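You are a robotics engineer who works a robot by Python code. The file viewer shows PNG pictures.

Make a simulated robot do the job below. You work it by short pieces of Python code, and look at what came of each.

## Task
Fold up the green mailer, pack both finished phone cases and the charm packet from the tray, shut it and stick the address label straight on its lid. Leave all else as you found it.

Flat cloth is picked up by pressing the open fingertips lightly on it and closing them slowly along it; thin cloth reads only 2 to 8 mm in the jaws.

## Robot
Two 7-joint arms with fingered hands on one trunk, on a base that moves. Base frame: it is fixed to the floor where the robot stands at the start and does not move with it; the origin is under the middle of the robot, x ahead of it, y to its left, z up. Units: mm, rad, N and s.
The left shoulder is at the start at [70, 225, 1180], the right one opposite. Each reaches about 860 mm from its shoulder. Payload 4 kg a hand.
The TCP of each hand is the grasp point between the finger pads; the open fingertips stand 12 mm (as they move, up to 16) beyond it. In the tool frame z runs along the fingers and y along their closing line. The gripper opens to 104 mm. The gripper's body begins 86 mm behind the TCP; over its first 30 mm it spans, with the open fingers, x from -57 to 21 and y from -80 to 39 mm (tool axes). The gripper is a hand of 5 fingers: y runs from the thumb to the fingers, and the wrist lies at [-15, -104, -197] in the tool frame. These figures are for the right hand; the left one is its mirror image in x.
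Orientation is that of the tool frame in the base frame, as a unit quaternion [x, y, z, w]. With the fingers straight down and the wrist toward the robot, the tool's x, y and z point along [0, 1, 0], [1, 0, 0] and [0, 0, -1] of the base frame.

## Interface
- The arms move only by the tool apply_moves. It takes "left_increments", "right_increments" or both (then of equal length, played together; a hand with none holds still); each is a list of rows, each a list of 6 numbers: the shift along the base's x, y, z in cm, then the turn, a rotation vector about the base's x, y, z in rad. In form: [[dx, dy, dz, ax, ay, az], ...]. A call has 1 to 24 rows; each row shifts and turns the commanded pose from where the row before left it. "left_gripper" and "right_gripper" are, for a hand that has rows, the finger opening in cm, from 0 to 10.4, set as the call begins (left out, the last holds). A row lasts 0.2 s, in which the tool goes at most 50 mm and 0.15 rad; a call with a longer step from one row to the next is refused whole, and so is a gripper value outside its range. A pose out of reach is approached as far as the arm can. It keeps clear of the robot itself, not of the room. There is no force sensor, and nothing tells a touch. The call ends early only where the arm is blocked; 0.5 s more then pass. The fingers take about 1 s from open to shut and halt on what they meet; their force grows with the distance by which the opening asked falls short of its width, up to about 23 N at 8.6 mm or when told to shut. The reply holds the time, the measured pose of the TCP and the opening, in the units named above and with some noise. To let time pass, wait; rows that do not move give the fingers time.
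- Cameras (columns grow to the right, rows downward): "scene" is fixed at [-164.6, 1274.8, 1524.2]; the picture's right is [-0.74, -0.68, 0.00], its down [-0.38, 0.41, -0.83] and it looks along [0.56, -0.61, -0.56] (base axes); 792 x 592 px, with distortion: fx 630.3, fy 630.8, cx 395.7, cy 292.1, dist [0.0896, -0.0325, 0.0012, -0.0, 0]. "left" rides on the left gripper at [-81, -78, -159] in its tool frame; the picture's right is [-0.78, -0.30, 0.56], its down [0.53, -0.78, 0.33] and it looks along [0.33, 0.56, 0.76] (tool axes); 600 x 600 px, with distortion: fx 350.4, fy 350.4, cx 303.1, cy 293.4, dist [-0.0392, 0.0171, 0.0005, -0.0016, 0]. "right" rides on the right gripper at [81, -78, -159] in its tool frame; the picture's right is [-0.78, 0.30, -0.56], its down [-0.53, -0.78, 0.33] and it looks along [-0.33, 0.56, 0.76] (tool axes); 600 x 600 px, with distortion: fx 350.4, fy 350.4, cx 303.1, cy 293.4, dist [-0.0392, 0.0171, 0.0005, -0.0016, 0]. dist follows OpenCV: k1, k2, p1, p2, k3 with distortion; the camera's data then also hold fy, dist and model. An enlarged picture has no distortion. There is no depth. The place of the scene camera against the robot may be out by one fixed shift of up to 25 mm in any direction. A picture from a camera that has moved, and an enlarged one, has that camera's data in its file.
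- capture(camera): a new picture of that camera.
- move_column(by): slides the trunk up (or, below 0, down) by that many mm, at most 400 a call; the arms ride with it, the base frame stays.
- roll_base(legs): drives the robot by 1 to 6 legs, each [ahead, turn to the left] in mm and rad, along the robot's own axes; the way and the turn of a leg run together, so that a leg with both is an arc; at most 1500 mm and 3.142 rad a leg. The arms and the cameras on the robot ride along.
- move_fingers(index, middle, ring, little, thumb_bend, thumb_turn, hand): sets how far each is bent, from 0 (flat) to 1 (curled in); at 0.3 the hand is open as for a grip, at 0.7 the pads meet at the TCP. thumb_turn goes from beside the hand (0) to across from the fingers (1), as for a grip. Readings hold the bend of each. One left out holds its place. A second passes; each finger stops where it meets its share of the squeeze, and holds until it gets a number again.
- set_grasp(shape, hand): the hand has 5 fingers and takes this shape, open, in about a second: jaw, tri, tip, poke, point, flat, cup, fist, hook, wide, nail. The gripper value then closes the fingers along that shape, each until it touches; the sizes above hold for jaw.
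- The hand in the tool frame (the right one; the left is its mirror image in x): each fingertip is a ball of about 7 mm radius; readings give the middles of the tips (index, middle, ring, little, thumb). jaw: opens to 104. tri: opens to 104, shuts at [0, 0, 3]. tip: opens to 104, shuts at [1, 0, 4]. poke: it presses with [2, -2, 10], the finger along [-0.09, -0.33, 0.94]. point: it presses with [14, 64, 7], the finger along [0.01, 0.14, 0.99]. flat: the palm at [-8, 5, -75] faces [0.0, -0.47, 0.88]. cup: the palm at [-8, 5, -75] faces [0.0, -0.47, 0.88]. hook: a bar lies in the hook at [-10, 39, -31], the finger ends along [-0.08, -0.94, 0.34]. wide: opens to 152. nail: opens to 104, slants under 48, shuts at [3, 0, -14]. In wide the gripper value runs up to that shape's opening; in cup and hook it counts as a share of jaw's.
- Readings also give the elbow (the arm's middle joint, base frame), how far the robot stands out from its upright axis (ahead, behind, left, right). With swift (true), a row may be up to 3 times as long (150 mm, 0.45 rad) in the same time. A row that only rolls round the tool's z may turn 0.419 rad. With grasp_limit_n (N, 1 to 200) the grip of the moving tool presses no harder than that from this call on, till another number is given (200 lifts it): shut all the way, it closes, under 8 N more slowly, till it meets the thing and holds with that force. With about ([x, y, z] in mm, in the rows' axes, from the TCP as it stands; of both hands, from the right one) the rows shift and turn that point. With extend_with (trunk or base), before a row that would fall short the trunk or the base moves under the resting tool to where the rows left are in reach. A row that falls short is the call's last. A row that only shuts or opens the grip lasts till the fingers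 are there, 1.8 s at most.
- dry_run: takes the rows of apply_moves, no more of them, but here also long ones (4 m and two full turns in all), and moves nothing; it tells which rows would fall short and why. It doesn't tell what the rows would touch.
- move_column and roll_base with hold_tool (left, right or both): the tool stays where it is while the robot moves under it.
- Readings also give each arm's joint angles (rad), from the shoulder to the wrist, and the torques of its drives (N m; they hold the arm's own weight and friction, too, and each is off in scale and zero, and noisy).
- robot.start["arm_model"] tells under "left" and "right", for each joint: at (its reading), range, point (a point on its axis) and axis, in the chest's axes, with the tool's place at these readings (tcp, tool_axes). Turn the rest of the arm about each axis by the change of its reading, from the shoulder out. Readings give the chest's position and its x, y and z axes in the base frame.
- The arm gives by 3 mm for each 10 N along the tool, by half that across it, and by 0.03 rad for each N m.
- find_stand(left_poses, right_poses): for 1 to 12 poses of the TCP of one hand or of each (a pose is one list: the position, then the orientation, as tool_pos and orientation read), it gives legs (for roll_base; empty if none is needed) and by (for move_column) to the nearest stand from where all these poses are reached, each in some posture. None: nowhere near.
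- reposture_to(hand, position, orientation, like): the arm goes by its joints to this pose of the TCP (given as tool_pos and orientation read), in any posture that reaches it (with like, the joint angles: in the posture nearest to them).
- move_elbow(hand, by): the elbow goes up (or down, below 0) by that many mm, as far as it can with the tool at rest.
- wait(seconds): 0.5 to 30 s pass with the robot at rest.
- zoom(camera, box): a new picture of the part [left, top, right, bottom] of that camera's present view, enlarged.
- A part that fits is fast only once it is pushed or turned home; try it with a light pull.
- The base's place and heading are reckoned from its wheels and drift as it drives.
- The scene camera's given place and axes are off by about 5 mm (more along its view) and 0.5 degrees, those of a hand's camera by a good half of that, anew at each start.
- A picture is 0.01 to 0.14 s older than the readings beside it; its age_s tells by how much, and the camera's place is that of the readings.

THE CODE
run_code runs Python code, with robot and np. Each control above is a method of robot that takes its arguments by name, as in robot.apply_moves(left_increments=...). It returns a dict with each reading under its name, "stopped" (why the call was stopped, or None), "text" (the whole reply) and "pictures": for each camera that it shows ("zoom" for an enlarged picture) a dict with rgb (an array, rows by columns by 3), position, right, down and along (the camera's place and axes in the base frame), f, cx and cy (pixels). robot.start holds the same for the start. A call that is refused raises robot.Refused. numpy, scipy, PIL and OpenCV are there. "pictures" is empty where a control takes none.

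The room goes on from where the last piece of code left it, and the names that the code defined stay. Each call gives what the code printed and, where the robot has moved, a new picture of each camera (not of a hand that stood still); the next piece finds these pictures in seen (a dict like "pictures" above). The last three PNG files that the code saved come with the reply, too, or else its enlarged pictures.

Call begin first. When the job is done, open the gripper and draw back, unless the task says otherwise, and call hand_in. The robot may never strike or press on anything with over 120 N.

Request:
begin()

```text
The code runs in /workdir/runs/start0.
t: 0.0
left_tool_pos: [225.3, 691.4, 1125.9]
left_orientation: [0.707, 0.707, -0.001, 0.0]
left_opening: 103.8
left_shape: jaw
left_bend: [0.3, 0.3, 0.3, 0.3, 0.3, 0.97]
left_fingertips: [[-5.4, 57.7, 2.9], [11.1, 58.8, 3.9], [28.0, 60.6, -0.2], [42.4, 56.5, -19.2], [0.2, -59.2, 2.3]]
left_joint angles: [1.599, 2.105, -1.117, 1.452, 1.88, -1.515, -0.592]
left_joint torques: [-1.69, -0.3, 9.55, 0.29, 0.46, 0.82, 0.04]
left_elbow: [-83.3, 518.2, 1187.1]
right_tool_pos: [578.9, 32.9, 1118.2]
right_orientation: [0.707, 0.707, 0.0, 0.0]
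right_opening: 103.7
right_shape: jaw
right_bend: [0.3, 0.3, 0.3, 0.3, 0.3, 0.97]
right_fingertips: [[5.8, 58.3, 3.0], [-11.0, 58.7, 3.6], [-28.3, 59.4, -0.4], [-42.6, 56.9, -19.5], [0.6, -58.1, 2.8]]
right_joint angles: [1.693, 0.194, -1.311, 1.525, -2.093, 1.679, -1.908]
right_joint torques: [20.33, -0.06, 7.11, -0.18, -0.66, -0.41, -0.03]
right_elbow: [394.8, -270.8, 1225.2]
trunk travel left (down, up): [-675.0, 265.0]
robot x, y, heading: [-2.0, -0.1, -0.001]
stands out: [656.0, 270.0, 758.0, 337.0]
chest position: [0.2, -0.3, 1179.9]
chest axes: [[1.0, 0.0, -0.0001], [0.0, 1.0, -0.0003], [0.0001, 0.0003, 1.0]]
at 0 s; pictures: scene, right, left
```

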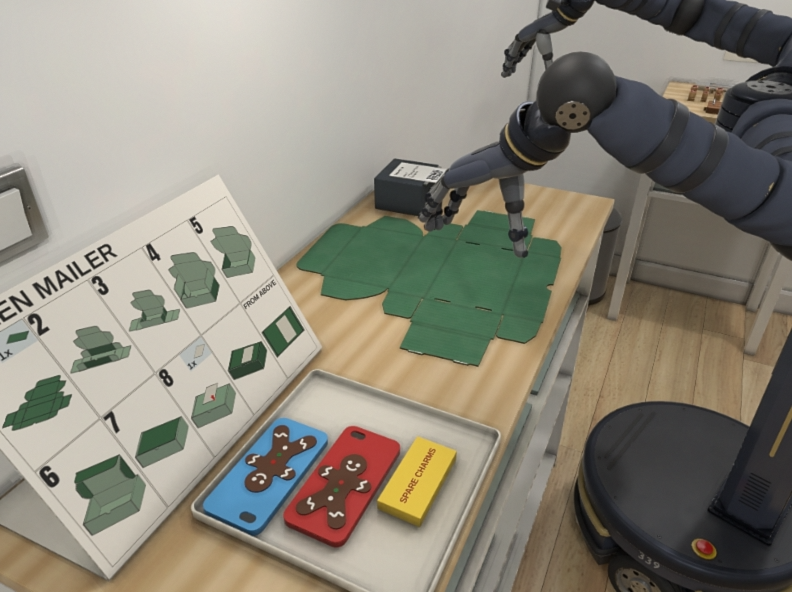

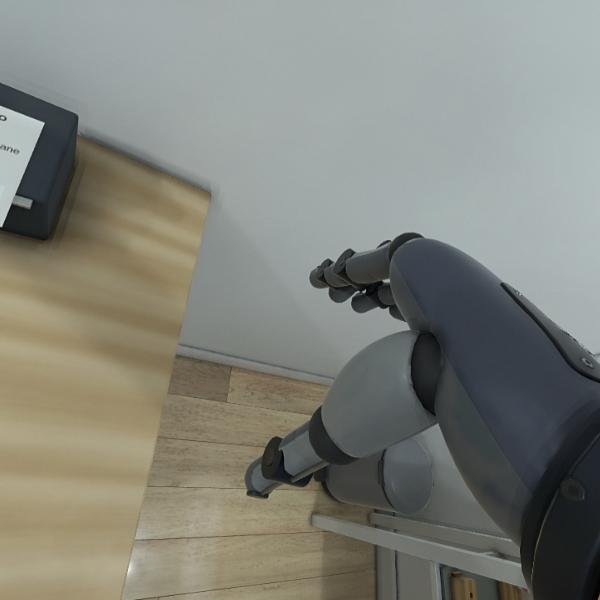

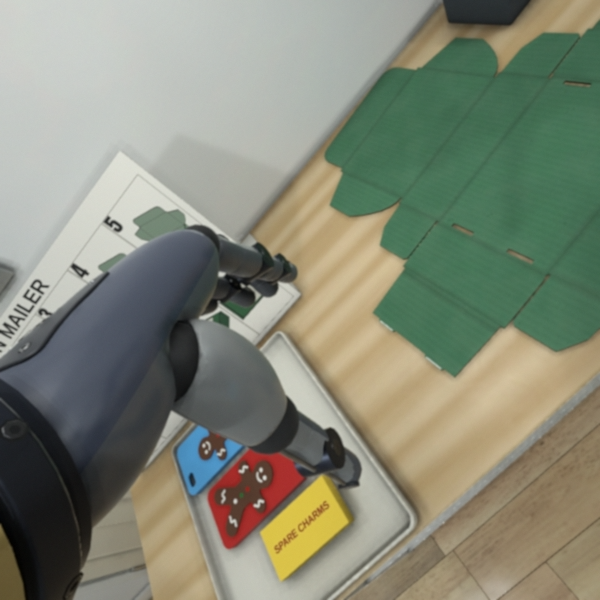

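```python
from PIL import Image
import cv2, json
print({k:(v if k not in('pictures',) else list(v)) for k,v in robot.start.items() if k!='text'})
def save(rgb,name): Image.fromarray(np.asarray(rgb).astype(np.uint8)).save(name)
def Z(cam,box,name):
    r=robot.zoom(camera=cam,box=box); p=r['pictures']['zoom']; save(p['rgb'],name); return p
p=Z('scene',[0,200,200,400],'a.png');print(p['rgb'].shape, {k:v for k,v in p.items() if k!='rgb'})
p=Z('scene',[130,170,330,370],'b.png')
p=Z('scene',[30,330,270,570],'c.png')
```

```text
{'stopped': None, 't': 0.0, 'left_tool_pos': [225.3, 691.4, 1125.9], 'left_orientation': [0.707, 0.707, -0.001, 0.0], 'left_opening': 103.8, 'left_shape': 'jaw', 'left_bend': [0.3, 0.3, 0.3, 0.3, 0.3, 0.97], 'left_fingertips': [[-5.4, 57.7, 2.9], [11.1, 58.8, 3.9], [28.0, 60.6, -0.2], [42.4, 56.5, -19.2], [0.2, -59.2, 2.3]], 'left_joint angles': [1.599, 2.105, -1.117, 1.452, 1.88, -1.515, -0.592], 'left_joint torques': [-1.69, -0.3, 9.55, 0.29, 0.46, 0.82, 0.04], 'left_elbow': [-83.3, 518.2, 1187.1], 'right_tool_pos': [578.9, 32.9, 1118.2], 'right_orientation': [0.707, 0.707, 0.0, 0.0], 'right_opening': 103.7, 'right_shape': 'jaw', 'right_bend': [0.3, 0.3, 0.3, 0.3, 0.3, 0.97], 'right_fingertips': [[5.8, 58.3, 3.0], [-11.0, 58.7, 3.6], [-28.3, 59.4, -0.4], [-42.6, 56.9, -19.5], [0.6, -58.1, 2.8]], 'right_joint angles': [1.693, 0.194, -1.311, 1.525, -2.093, 1.679, -1.908], 'right_joint torques': [20.33, -0.06, 7.11, -0.18, -0.66, -0.41, -0.03], 'right_elbow': [394.8, -270.8, 1225.2], 'trunk travel left (down, up)': [-675.0, 265.0], 'robot x, y, heading': [-2.0, -0.1, -0.001], 'stands out': [656.0, 270.0, 758.0, 337.0], 'chest position': [0.2, -0.3, 1179.9], 'chest axes': [[1.0, 0.0, -0.0001], [0.0, 1.0, -0.0003], [0.0001, 0.0003, 1.0]], 'pictures': ['scene',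 'right', 'left'], 'arm_model': {'left': {'at': [1.5989, 2.10574, -1.11753, 1.45194, 1.88007, -1.51547, -0.59167], 'range': [[-1.15192, 2.96706], [-0.40143, 2.56563], [-2.56563, 2.56563], [0.03491, 2.51327], [-2.86234, 2.86234], [-2.00713, 2.00713], [-3.00197, 3.00197]], 'point': [[69.9, 154.7, 0.1], [69.9, 224.7, 0.1], [19.4, 309.9, -1.3], [-83.1, 517.8, 4.7], [-26.1, 589.0, 48.4], [120.5, 706.4, 144.2], [153.6, 706.4, 100.3]], 'axis': [[0.0, -1.0, -0.0003], [-0.0282, -0.0003, 0.9996], [0.5095, -0.8603, 0.0141], [0.4019, 0.2234, -0.888], [-0.6951, -0.5569, -0.4547], [0.4455, -0.83, 0.3355], [-0.6018, -0.0002, 0.7986]], 'slides': [False, False, False, False, False, False, False], 'tcp': [224.9, 691.5, -53.0], 'tool_axes': [[-0.0002, 1.0, 0.0002], [1.0, 0.0002, 0.0], [0.0, 0.0002, -1.0]]}, 'right': {'at': [1.69367, 0.19391, -1.31092, 1.52524, -2.09248, 1.67813, -1.90712], 'range': [[-1.15192, 2.96706], [-0.40143, 2.56563], [-2.56563, 2.56563], [0.03491, 2.51327], [-2.86234, 2.86234], [-2.00713, 2.00713], [-3.00197, 3.00197]], 'point': [[69.9, -155.3, 0.0], [69.9, -225.3, 0.0], [166.3, -244.4, 11.9], [394.3, -270.0, 45.3], [433.2, -181.6, 75.5], [474.8, 16.3, 135.3], [508.0, 16.3, 91.3]], 'axis': [[0.0, -1.0, -0.0003], [0.1227, 0.0003, -0.9924], [0.9738, -0.1928, 0.1203], [-0.1677, -0.2524, 0.953], [0.1976, 0.9385, 0.2833], [-0.7538, 0.3302, -0.5681], [0.6019, 0.0001, -0.7986]], 'slides': [False, False, False, False, False, False, False], 'tcp': [579.3, 31.3, -62.0], 'tool_axes': [[0.0001, 1.0, 0.0002], [1.0, -0.0001, 0.0001], [0.0001, 0.0002, -1.0]]}}}
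(588, 792, 3) {'position': array([-164.6, 1274.8, 1524.2]), 'right': array([-0.7369, -0.676 ,  0.    ]), 'down': array([-0.3792,  0.4134, -0.8278]), 'along': array([ 0.5596, -0.61  , -0.561 ]), 'f': 1872.1, 'cx': 1178.0, 'cy': 270.9, 'age_s': 0.072}
at 0 s; pictures: a.png, b.png, c.png
```

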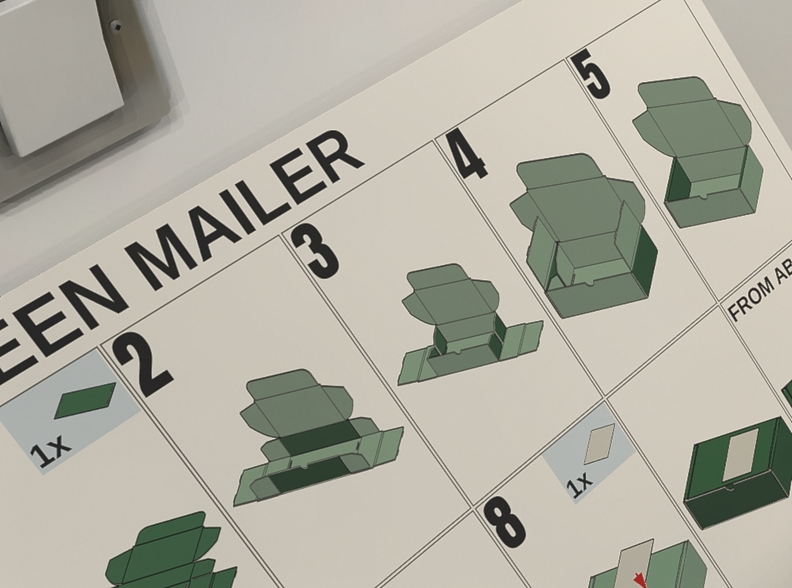

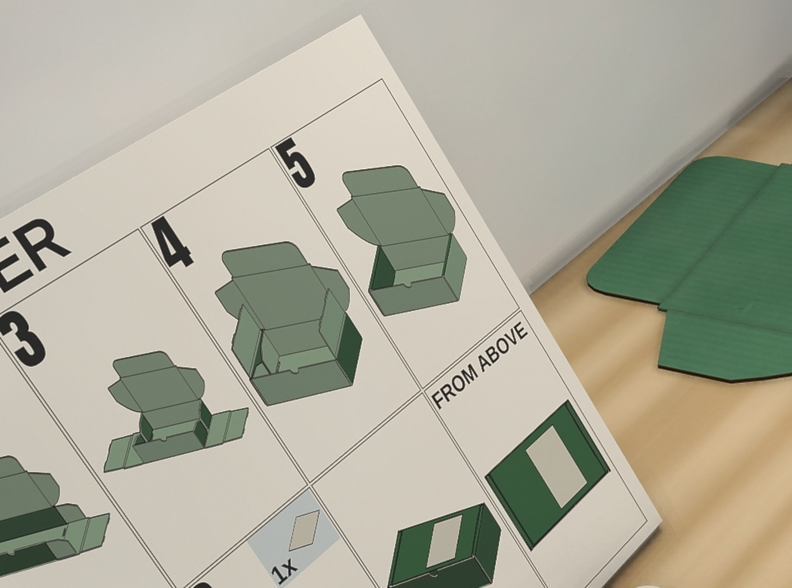

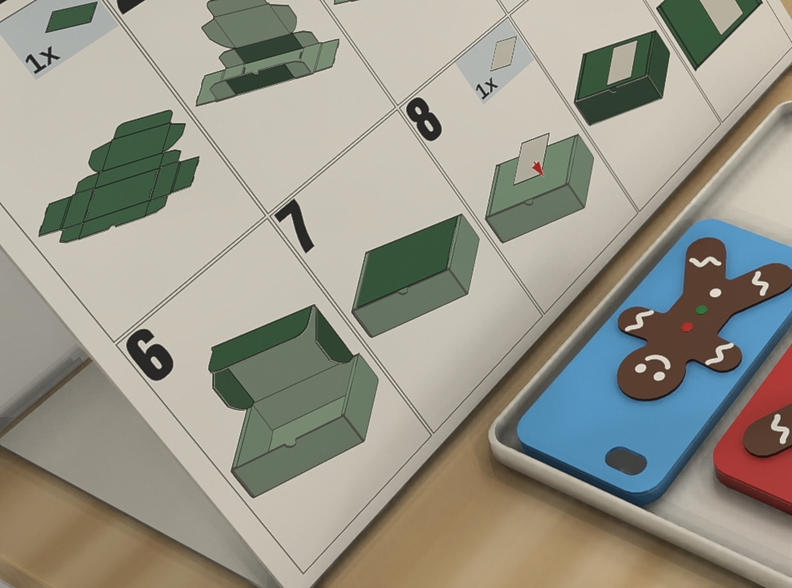

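```python
def ZZ(cam,cx,cy,w,name=None):
    ar = 592/792 if cam=='scene' else 1
    r=robot.zoom(camera=cam,box=[int(cx-w/2),int(cy-w*ar/2),int(cx+w/2),int(cy+w*ar/2)]); p=r['pictures']['zoom']
    if name: save(p['rgb'],name)
    return p
ZZ('scene',120,330,135,'a.png')
ZZ('scene',205,265,135,'b.png')
ZZ('scene',120,475,135,'c.png')
```

```text
at 0 s; pictures: a.png, b.png, c.png
```

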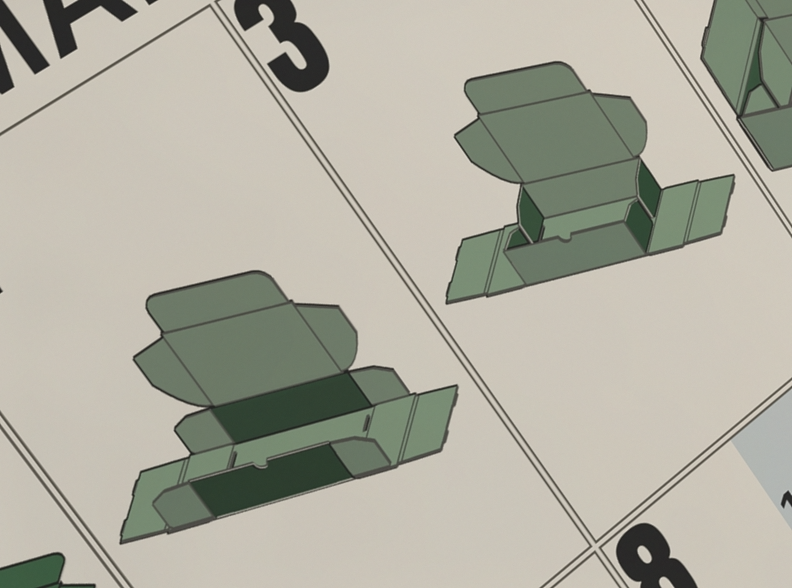

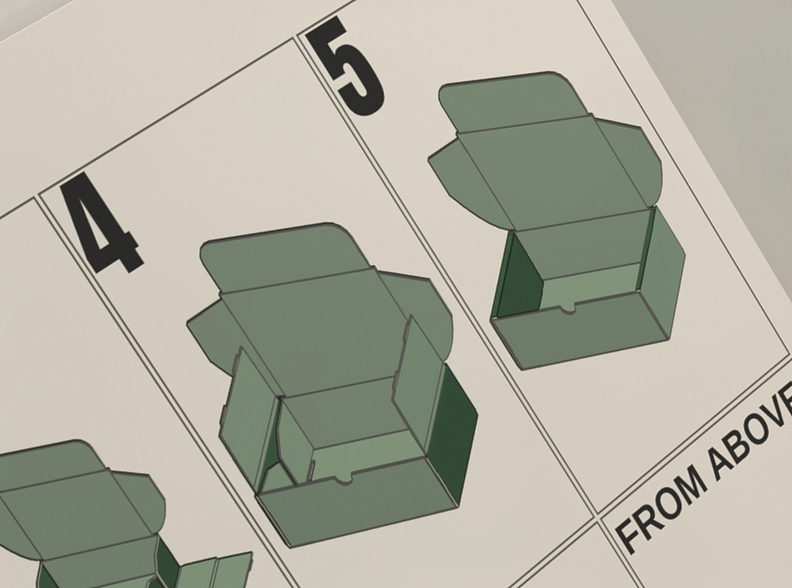

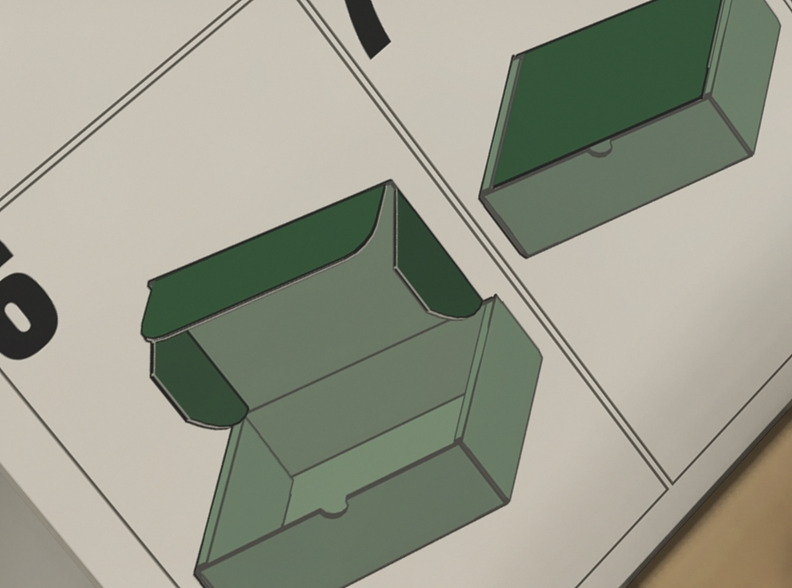

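```python
ZZ('scene',430,285,290,'a.png')
ZZ('scene',415,190,135,'b.png')
ZZ('scene',245,365,150,'c.png')
```

```text
at 0 s; pictures: a.png, b.png, c.png
```

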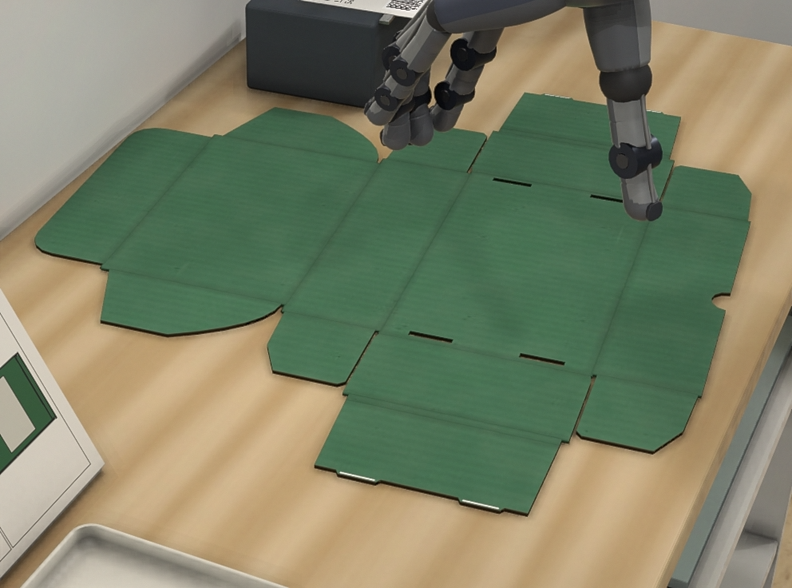

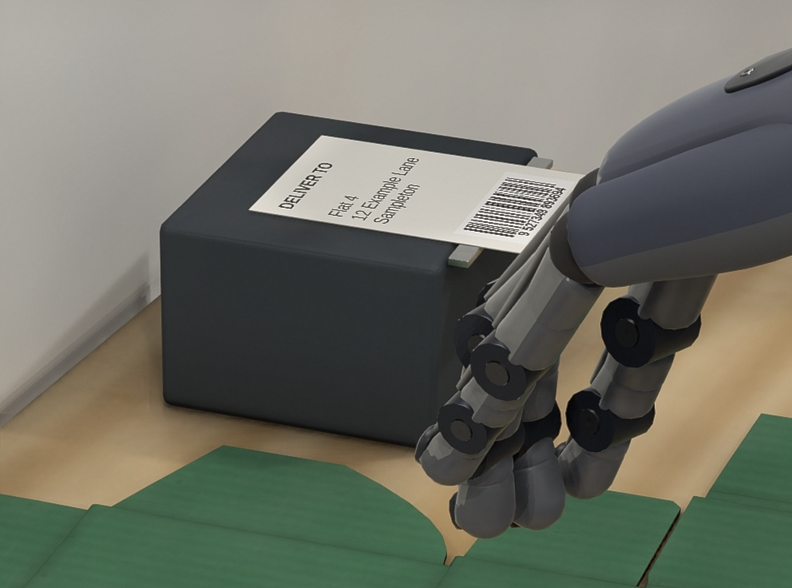

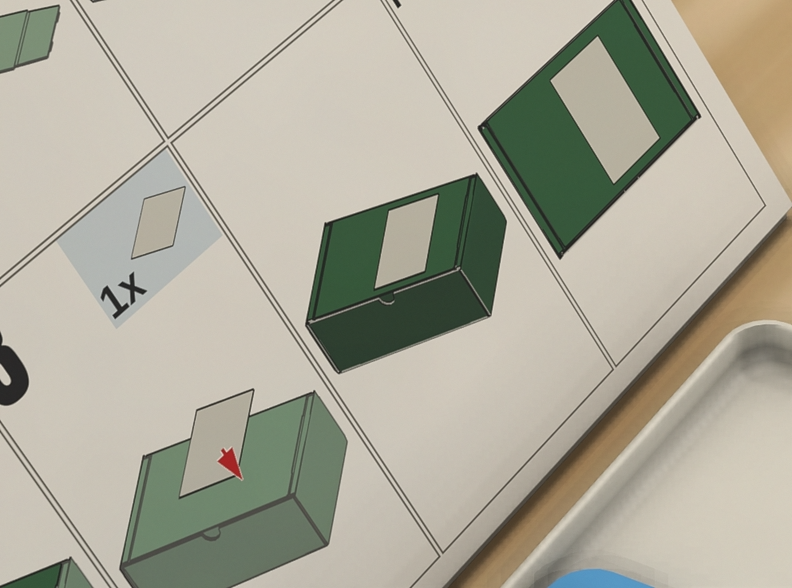

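```python
for c in ['scene','left','right']:
    print(c,{k:v for k,v in robot.start['pictures'][c].items() if k!='rgb'})
from scipy.spatial.transform import Rotation as Rot
def ray(p,u,v):
    f=p['f']; fy=p.get('fy',f)
    if 'dist' in p and p['dist'] is not None:
        K=np.array([[f,0,p['cx']],[0,fy,p['cy']],[0,0,1.]])
        x,y=cv2.undistortPoints(np.array([[[u,v]]],float),K,np.array(p['dist'],float))[0,0]
    else: x,y=(u-p['cx'])/f,(v-p['cy'])/fy
    d=np.array(p['along'])+x*np.array(p['right'])+y*np.array(p['down'])
    return np.array(p['position'],float),d/np.linalg.norm(d)
def onz(p,u,v,z):
    o,d=ray(p,u,v); return o+d*(z-o[2])/d[2]
def proj(p,X):
    X=np.atleast_2d(np.array(X,float))-np.array(p['position'])
    c=np.stack([X@np.array(p['right']),X@np.array(p['down']),X@np.array(p['along'])],1)
    f=p['f']; fy=p.get('fy',f)
    K=np.array([[f,0,p['cx']],[0,fy,p['cy']],[0,0,1.]])
    D=np.array(p['dist'],float) if p.get('dist') is not None else np.zeros(5)
    return cv2.projectPoints(c,np.zeros(3),np.zeros(3),K,D)[0][:,0,:]
def tri(*obs):
    A=np.zeros((3,3));b=np.zeros(3);rs=[]
    for p,u,v in obs:
        o,d=ray(p,u,v);M=np.eye(3)-np.outer(d,d);A+=M;b+=M@o;rs.append((o,M))
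    X=np.linalg.solve(A,b)
    return X,[round(float(np.linalg.norm(M@(X-o))),1) for o,M in rs]
np.set_printoptions(precision=1,suppress=True,linewidth=160)
pS=ZZ('scene',430,285,290,'a.png')
pL=ZZ('left',460,230,280,'b.png')
pL2=ZZ('left',470,110,260,'c.png')
```

```text
scene {'position': array([-164.6, 1274.8, 1524.2]), 'right': array([-0.7369, -0.676 ,  0.    ]), 'down': array([-0.3792,  0.4134, -0.8278]), 'along': array([ 0.5596, -0.61  , -0.561 ]), 'f': 630.3, 'cx': 395.7, 'cy': 292.1, 'fy': 630.8, 'dist': array([ 0.0896, -0.0325,  0.0012, -0.    ,  0.    ]), 'model': 'radial', 'age_s': 0.072}
left {'position': array([ 146.6,  611.5, 1286.2]), 'right': array([-0.2956, -0.776 , -0.5571]), 'down': array([-0.7762,  0.5351, -0.3335]), 'along': array([ 0.5569,  0.3339, -0.7605]), 'f': 350.4, 'cx': 303.1, 'cy': 293.4, 'fy': 350.4, 'dist': array([-0.0392,  0.0171,  0.0005, -0.0016,  0.    ]), 'model': 'radial', 'age_s': 0.036}
right {'position': array([ 501.5,  113.1, 1276.5]), 'right': array([ 0.2958, -0.776 ,  0.5572]), 'down': array([-0.7779, -0.5342, -0.331 ]), 'along': array([ 0.5544, -0.3355, -0.7616]), 'f': 350.4, 'cx': 303.1, 'cy': 293.4, 'fy': 350.4, 'dist': array([-0.0392,  0.0171,  0.0005, -0.0016,  0.    ]), 'model': 'radial', 'age_s': 0.02}
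Traceback (most recent call last):
  File "code4", line 31, in <module>
    pL2=ZZ('left',470,110,260,'c.png')
  File "code2", line 4, in ZZ
    r=robot.zoom(camera=cam,box=[int(cx-w/2),int(cy-w*ar/2),int(cx+w/2),int(cy+w*ar/2)]); p=r['pictures']['zoom']
Refused: -20 is not a number from 0 to 600
at 0 s; pictures: a.png, b.png
```

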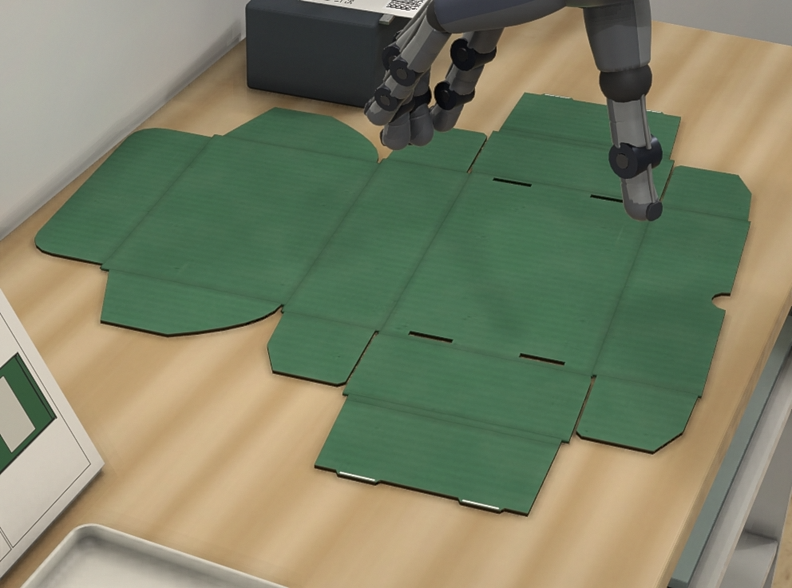

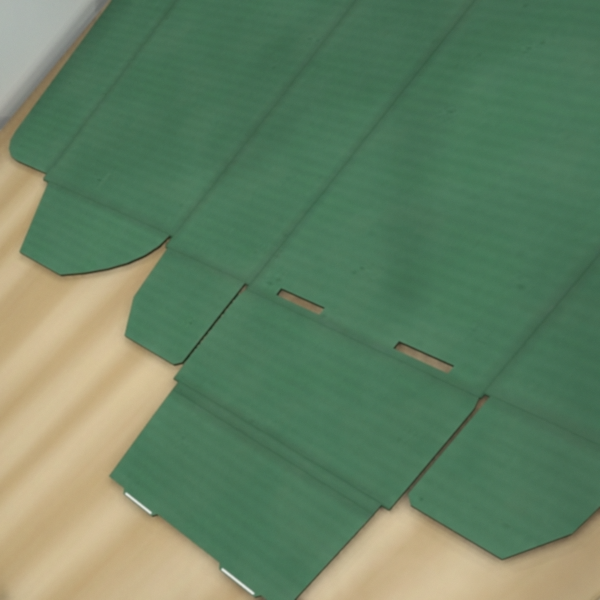

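```python
pairs=[((315,465),(110,476)),((377,331),(246,285)),((595,376),(486,396)),((101,321),(20,252)),((654,451),(502,558)),((282,306),(170,237)),((569,441),(390,510)),((343,393),(174,379))]
for a,b in pairs: print(tri((pS,*a),(pL,*b)))
```

```text
(array([348.3, 703.5, 897.2]), [2.5, 2.5])
(array([407.2, 579.4, 899.9]), [2.9, 2.9])
(array([277.7, 527.4, 902.3]), [0.6, 0.6])
(array([548.9, 688.4, 895.5]), [3.8, 3.8])
(array([211.8, 564.8, 901.7]), [0.3, 0.3])
(array([473.4, 597.4, 897.3]), [3.3, 3.3])
(array([252.6, 589.6, 901. ]), [0.9, 0.9])
(array([380.6, 642.2, 898.5]), [2.8, 2.8])
at 0 s; pictures: none, as the robot has not moved
```

```python
def ortho(p,z,c,ang,wu,wv,s=1.0,grid=50,name=None):
    # u: forward axis (up in the picture), v: left axis (left in the picture); c centre xy
    eu=np.array([np.cos(ang),np.sin(ang),0]);ev=np.array([-np.sin(ang),np.cos(ang),0])
    H,W=int(wu*s),int(wv*s)
    U,V=np.meshgrid(wu/2-(np.arange(H)+.5)/s,wv/2-(np.arange(W)+.5)/s,indexing='ij')
    P=np.array([c[0],c[1],z])+U[...,None]*eu+V[...,None]*ev
    X=P.reshape(-1,3)-np.array(p['position'])
    cz=X@np.array(p['along']);x=X@np.array(p['right'])/cz;y=X@np.array(p['down'])/cz
    r2=x*x+y*y
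    if p.get('dist') is not None:
        k1,k2,p1,p2,k3=p['dist'];rad=1+k1*r2+k2*r2**2+k3*r2**3
        x,y=x*rad+2*p1*x*y+p2*(r2+2*x*x),y*rad+p1*(r2+2*y*y)+2*p2*x*y
    mu=(x*p['f']+p['cx']);mv=(y*p.get('fy',p['f'])+p['cy'])
    bad=(cz<=0)|(r2>2.0);mu[bad]=-10
    im=cv2.remap(np.ascontiguousarray(p['rgb']).astype(np.uint8),mu.reshape(H,W).astype(np.float32),mv.reshape(H,W).astype(np.float32),cv2.INTER_LINEAR)
    if grid:
        ov=im.copy()
        for g in np.arange(-2000,2001,grid):
            r=int(round((wu/2-g)*s));cc=int(round((wv/2-g)*s))
            if 0<=r<H: cv2.line(ov,(0,r),(W,r),(255,255,0),1);cv2.putText(im,str(int(g)),(2,r-2),0,0.4,(255,0,0),1);cv2.putText(ov,str(int(g)),(2,r-2),0,0.4,(255,0,0),1)
            if 0<=cc<W: cv2.line(ov,(cc,0),(cc,H),(255,255,0),1);cv2.putText(im,str(int(g)),(cc+2,12),0,0.4,(255,0,0),1);cv2.putText(ov,str(int(g)),(cc+2,12),0,0.4,(255,0,0),1)
        im=cv2.addWeighted(im,0.7,ov,0.3,0)
    if name: save(im,name)
    return im
S0=robot.start['pictures']
a0=np.radians(21.9)
ortho(S0['scene'],900,(380,480),a0,800,1500,0.8,100,'a.png')
ortho(S0['left'],900,(380,480),a0,800,1500,0.8,100,'b.png')
ortho(pS,900,(380,480),a0,600,600,1.6,50,'c.png');
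```

```text
at 0 s; pictures: a.png, b.png, c.png
```

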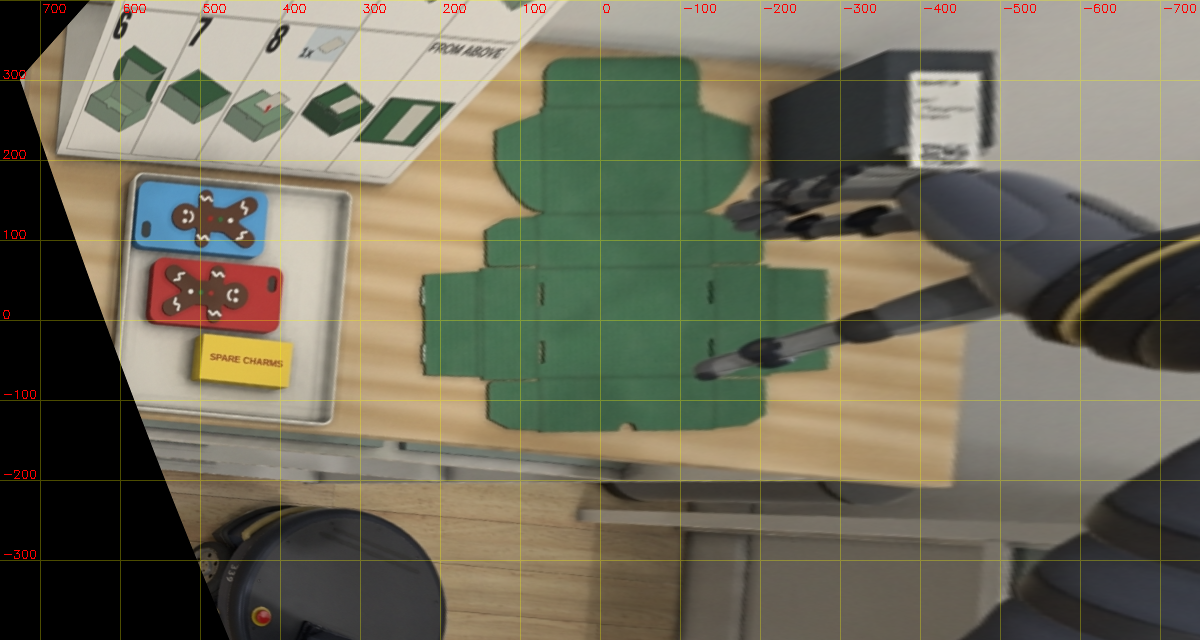

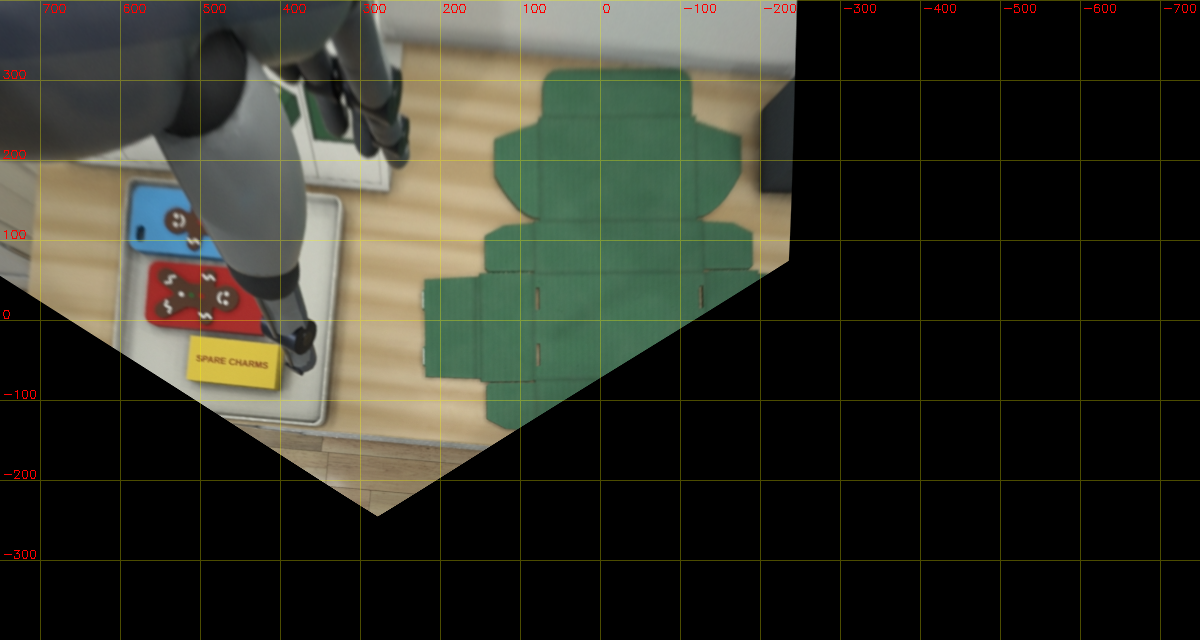

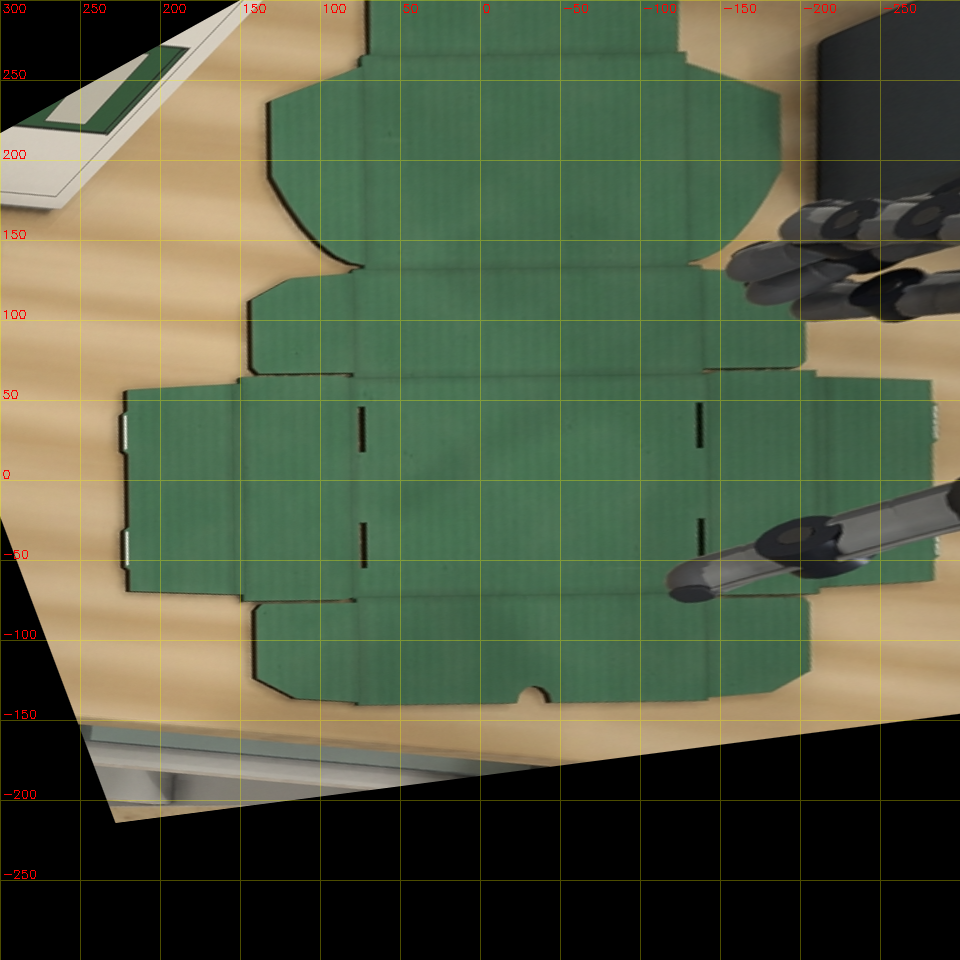

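```python
AM=robot.start['arm_model']
ST={k:v for k,v in robot.start.items()}
def upd(r):
    global ST
    for k,v in r.items():
        if k not in('pictures',): ST[k]=v
    if r.get('stopped'): print('STOPPED:',r['stopped'])
    return r
def pose(h): return np.array(ST[h+'_tool_pos'],float),Rot.from_quat(ST[h+'_orientation'])
def fk(h,q):
    m=AM[h];R=np.eye(3);t=np.zeros(3);pts=[]
    for i in range(7):
        a=np.array(m['axis'][i]);a=a/np.linalg.norm(a);p=np.array(m['point'][i])
        pts.append(R@p+t)
        Ri=Rot.from_rotvec(a*(q[i]-m['at'][i])).as_matrix()
        t=R@(p-Ri@p)+t;R=R@Ri
    return R@np.array(m['tcp'])+t,R@np.array(m['tool_axes']).T,np.array(pts)
for h in('left','right'):
    p,R,pts=fk(h,ST[h+'_joint angles']);print(p,pts,np.linalg.norm(pts[3]-pts[1]),np.linalg.norm(pts[5]-pts[3]))
RD=Rot.from_matrix(np.array([[0,1,0],[1,0,0],[0,0,-1.]]).T)
r=robot.dry_run(left_increments=[[12.5,-44,4,0,0,0]],right_increments=[[-22.9,-28.3,4.8,0,0,0]])
print(r['text'])
```

```text
[225.3 691.5 -52.7] [[ 69.9 154.7   0.1]
 [ 69.9 224.7   0.1]
 [ 19.5 309.9  -1.3]
 [-82.9 517.9   4.7]
 [-25.9 589.1  48.5]
 [120.8 706.3 144.4]
 [153.9 706.3 100.5]] 330.6626230599976 310.6174016561218
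[579.4  31.  -62.4] [[  69.9 -155.3    0. ]
 [  69.9 -225.3   -0. ]
 [ 166.3 -244.4   11.8]
 [ 394.3 -270.    45.1]
 [ 433.3 -181.6   75.2]
 [ 475.    16.2  135. ]
 [ 508.2   16.2   91. ]] 330.58363543249556 310.7216416038052
every row is in reach
left fingertips at the last pose, as now bent (base frame): [[408.0, 246.0, 1164.0], [409.0, 263.0, 1163.0], [410.0, 280.0, 1167.0], [407.0, 295.0, 1186.0], [291.0, 252.0, 1165.0]]
right fingertips at the last pose, as now bent (base frame): [[408.0, -245.0, 1163.0], [409.0, -262.0, 1162.0], [409.0, -279.0, 1166.0], [407.0, -294.0, 1185.0], [291.0, -251.0, 1164.0]]
at 0 s; pictures: scene
```

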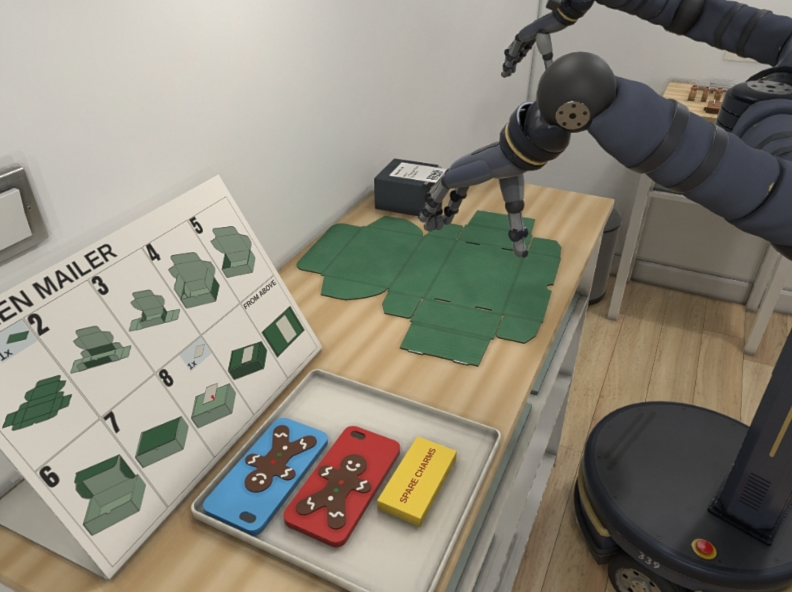

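```python
CMD={h:pose(h) for h in('left','right')}
def sync(h=None):
    for k in([h] if h else ['left','right']): CMD[k]=pose(k)
def interp(path,start,step=30,astep=0.12):
    out=[];p0,R0=start
    for p1,R1 in path:
        p1=np.array(p1,float);R1=R0 if R1 is None else R1
        rv=(R1*R0.inv()).as_rotvec()
        n=max(1,int(np.ceil(np.linalg.norm(p1-p0)/step-1e-9)),int(np.ceil(np.linalg.norm(rv)/astep-1e-9)))
        for i in range(1,n+1): out.append((p0+(p1-p0)*i/n,Rot.from_rotvec(rv*i/n)*R0))
        p0,R0=p1,R1
    return out
def rows_of(poses,start):
    rows=[];p0,R0=start
    for p,R in poses:
        rows.append([float(x) for x in np.r_[(p-p0)/10,(R*R0.inv()).as_rotvec()]]);p0,R0=p,R
    return rows
LAST={}
def play(L=None,R=None,lg=None,rg=None,verbose=True,**kw):
    # L,R : lists of poses, one per row
    n=max(len(L or []),len(R or []))
    seq={}
    for h,s in(('left',L),('right',R)):
        if s: seq[h]=list(s)+[s[-1]]*(n-len(s))
    r=None
    for i in range(0,n,24):
        a=dict(kw)
        for h in seq: a[h+'_increments']=rows_of(seq[h][i:i+24],CMD[h])
        if i==0:
            if lg is not None: a['left_gripper']=lg/10
            if rg is not None: a['right_gripper']=rg/10
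        r=upd(robot.apply_moves(**a));LAST.update(r.get('pictures',{}))
        for h in seq: CMD[h]=seq[h][min(i+24,n)-1]
        if r.get('stopped'):
            print(r['text'][:600])
            for h in seq: sync(h)
            break
    if verbose:
        for h in seq:
            p,Rr=pose(h);print(h,'at',p,'err',p-CMD[h][0],'deg',np.degrees((Rr*CMD[h][1].inv()).as_rotvec()),'open',ST[h+'_opening'])
    return r
def go(L=None,R=None,step=30,astep=0.12,**kw):
    f=lambda x,h: None if x is None else interp(x if isinstance(x,list) else [x],CMD[h],step,astep)
    return play(f(L,'left'),f(R,'right'),**kw)
r=upd(robot.move_column(by=100));sync()
go(L=([350,250,1230],RD),R=([350,-250,1230],RD),step=45)
print(r['text'])
print({k:ST[k] for k in ST if 'joint' in k or 'elbow' in k or 'stands' in k})
```

```text
left at [ 328.9  328.8 1230.3] err [-21.1  78.8   0.3] deg [-0.1  0.1  0. ] open 103.7
right at [ 356.2 -243.  1231. ] err [6.2 7.  1. ] deg [0.  0.5 0. ] open 103.8
t: 1.7
left_tool_pos: [223.9, 692.4, 1225.4]
left_orientation: [0.707, 0.707, -0.001, 0.0]
left_opening: 103.8
left_shape: jaw
left_bend: [0.3, 0.3, 0.3, 0.3, 0.3, 0.97]
left_fingertips: [[-5.4, 57.7, 2.9], [11.1, 58.8, 3.9], [28.0, 60.6, -0.2], [42.4, 56.5, -19.2], [0.2, -59.2, 2.3]]
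left_joint angles: [1.59, 2.107, -1.114, 1.45, 1.885, -1.513, -0.593]
left_joint torques: [-2.07, -0.38, 9.97, 0.05, 0.48, 0.7, 0.09]
left_elbow: [-83.2, 520.3, 1287.9]
right_tool_pos: [579.7, 32.1, 1217.4]
right_orientation: [0.707, 0.707, 0.0, 0.001]
right_opening: 103.7
right_shape: jaw
right_bend: [0.3, 0.3, 0.3, 0.3, 0.3, 0.97]
right_fingertips: [[5.8, 58.3, 3.0], [-11.0, 58.7, 3.6], [-28.3, 59.4, -0.4], [-42.6, 56.9, -19.5], [0.6, -58.1, 2.8]]
right_joint angles: [1.7, 0.195, -1.316, 1.524, -2.086, 1.676, -1.908]
right_joint torques: [20.49, -0.17, 7.53, -0.62, -0.56, -0.32, -0.07]
right_elbow: [395.1, -270.0, 1325.6]
trunk travel left (down, up): [-775.0, 165.0]
robot x, y, heading: [-2.0, -0.1, -0.001]
stands out: [656.0, 270.0, 759.0, 337.0]
chest position: [1.0, -0.0, 1278.3]
chest axes: [[1.0, 0.0, -0.0003], [0.0, 1.0, -0.0004], [0.0003, 0.0004, 1.0]]
{'left_joint angles': [1.44, 1.728, -0.738, 2.487, 1.688, -1.522, 0.805], 'left_joint torques': [2.1, 2.36, 6.41, -2.53, -0.49, 0.74, 0.0], 'left_elbow': [35.1, 552.6, 1300.3], 'right_joint angles': [1.803, 1.29, -1.087, 2.51, -1.562, 1.71, -1.946], 'right_joint torques': [8.51, -2.13, 4.69, -3.07, -0.65, -0.43, 0.04], 'right_elbow': [172.1, -537.2, 1315.5], 'stands out': [433.0, 270.0, 626.0, 604.0], "left joints allow a turn about the tool's z of": [2.269, 0.0], "right joints allow a turn about the tool's z of": [0.0, -0.698]}
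at 5 s; pictures: scene, right, left
```

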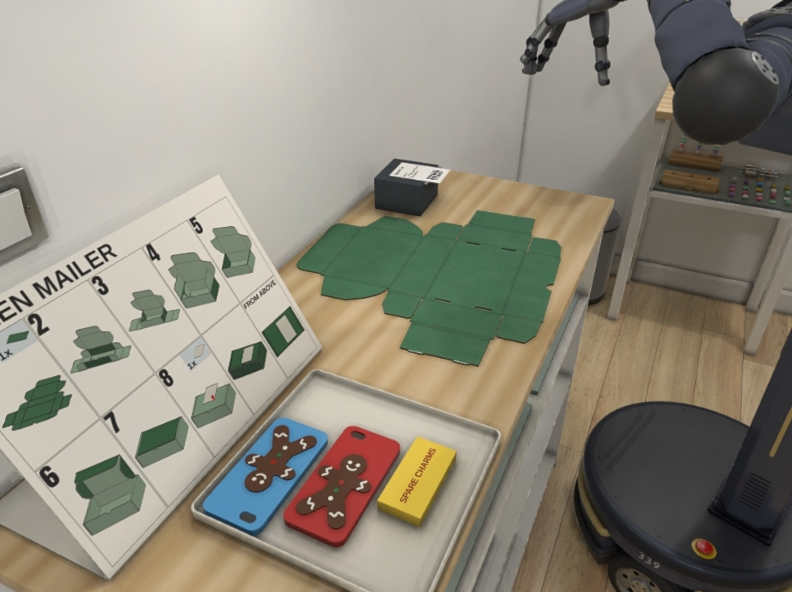

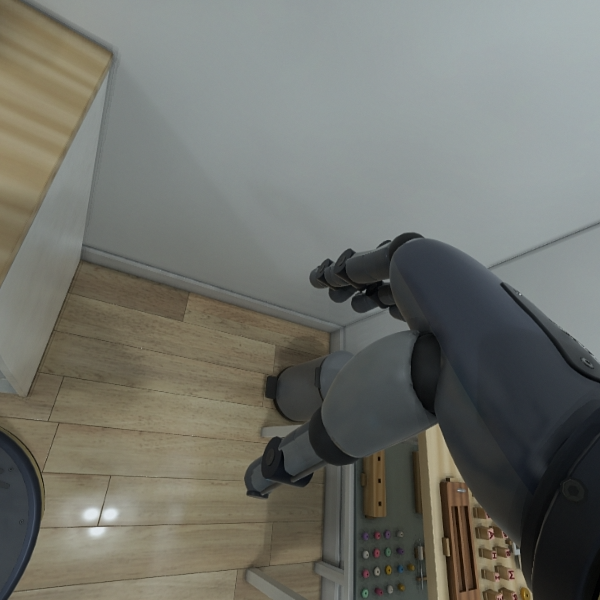

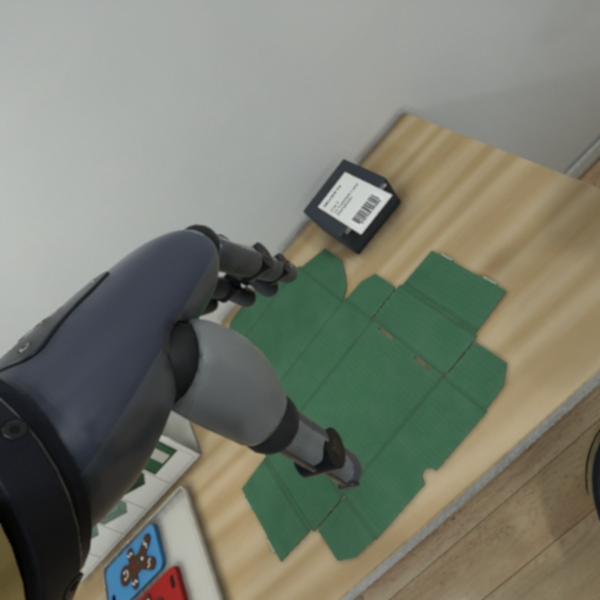

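```python
sync()
REF={'scene':seen['scene'],'left':seen['left']}
REF['blank']=ZZ('scene',430,285,290)
REF['tray']=ZZ('scene',345,470,320)
REF['lab']=ZZ('scene',415,190,135,'a.png')
REF['labL']=ZZ('left',355,205,120,'b.png')
go(L=([430,300,1200],RD),R=([430,-300,1200],RD),step=45)
for h in('left','right'):
    r=upd(robot.move_elbow(hand=h,by=-200));print(r['text'][:150])
print({k:ST[k] for k in ST if 'joint a' in k or 'elbow' in k or 'stands' in k or 'tool_pos' in k})
```

```text
left at [ 429.7  301.2 1201.8] err [-0.3  1.2  1.8] deg [ 0.2 -0.2  0. ] open 103.7
right at [ 431.  -299.7 1200.5] err [1.  0.3 0.5] deg [ 0.2 -0.3  0. ] open 103.8
t: 7.9
left_tool_pos: [431.7, 300.3, 1200.8]
left_orientation: [0.707, 0.707, 0.001, 0.001]
left_opening: 103.7
left_shape: jaw
left_bend: [0.3, 0.3, 
t: 9.8
left_tool_pos: [431.9, 300.8, 1200.5]
left_orientation: [0.707, 0.707, 0.001, 0.0]
left_opening: 103.7
left_shape: jaw
left_bend: [0.3, 0.3, 0.
{'left_tool_pos': [431.9, 300.8, 1200.5], 'left_joint angles': [0.833, 0.967, -0.147, 2.307, 1.147, -2.007, 0.742], 'left_elbow': [222.7, 497.2, 1165.4], 'right_tool_pos': [431.9, -299.2, 1200.5], 'right_joint angles': [0.822, 0.967, -0.14, 2.313, -1.993, 2.0, -2.395], 'right_elbow': [220.8, -494.4, 1164.1], 'stands out': [508.0, 270.0, 577.0, 576.0]}
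at 10 s; pictures: scene, right, left, a.png, b.png
```

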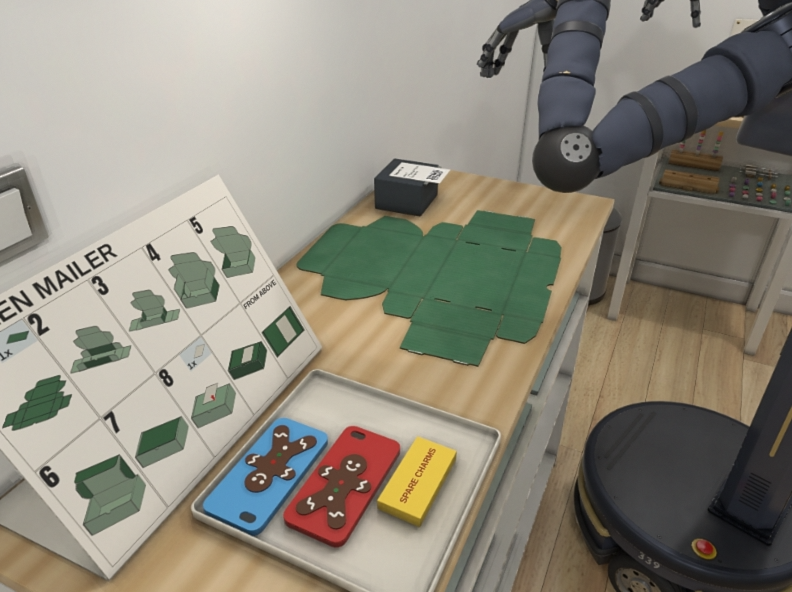

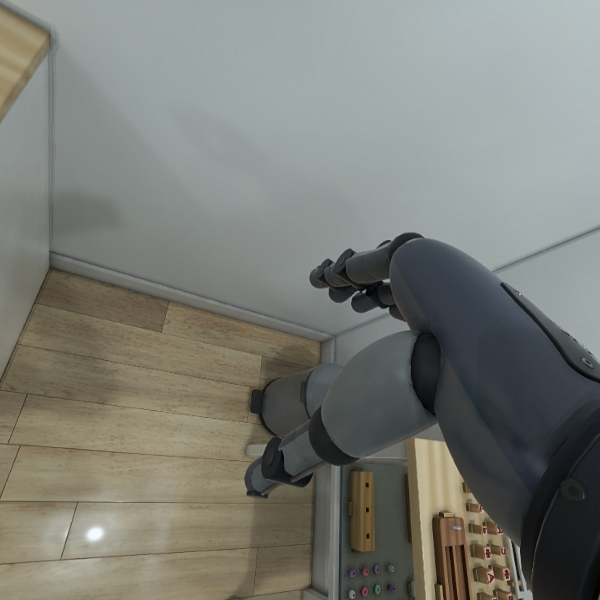

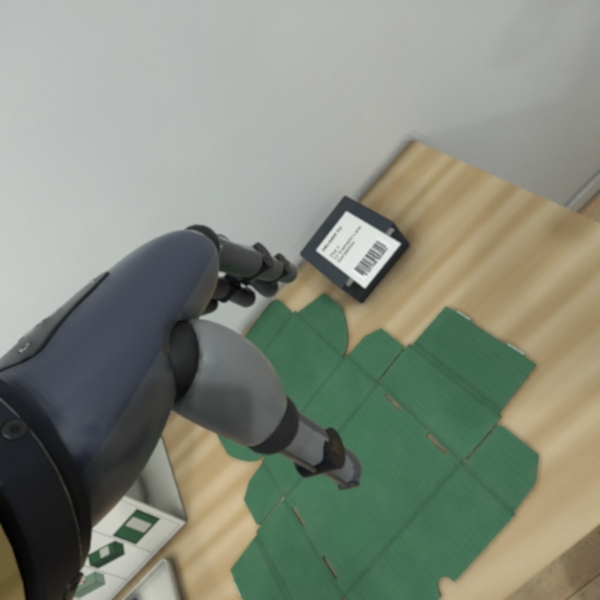

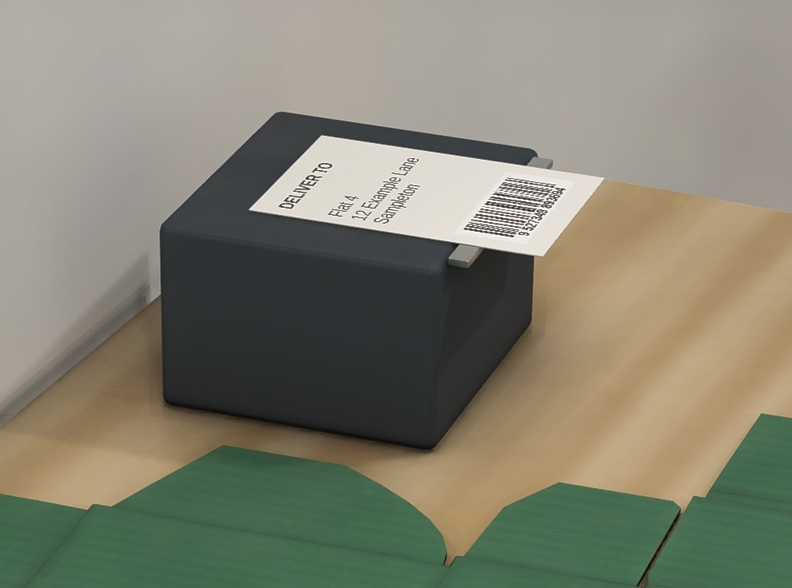

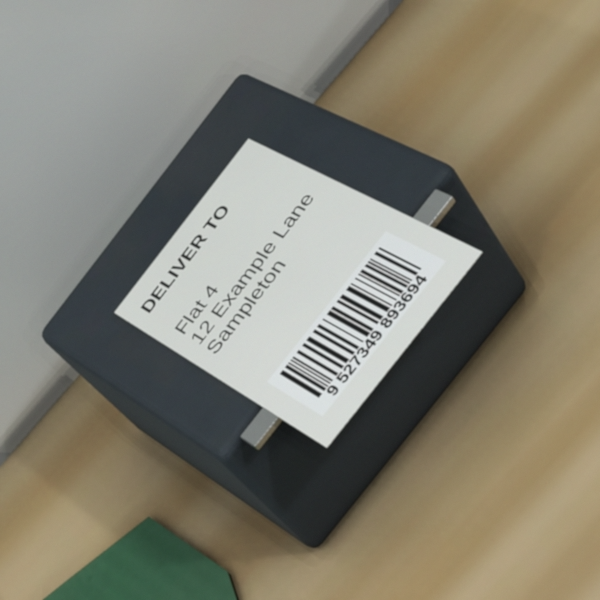

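```python
r=upd(robot.roll_base(legs=[[0,1.2]]));print(ST['robot x, y, heading'],r['stopped'])
LAST.update(r['pictures'])
```

```text
[-1.4, 3.9, 1.243] None
at 13 s; pictures: scene, right, left
```

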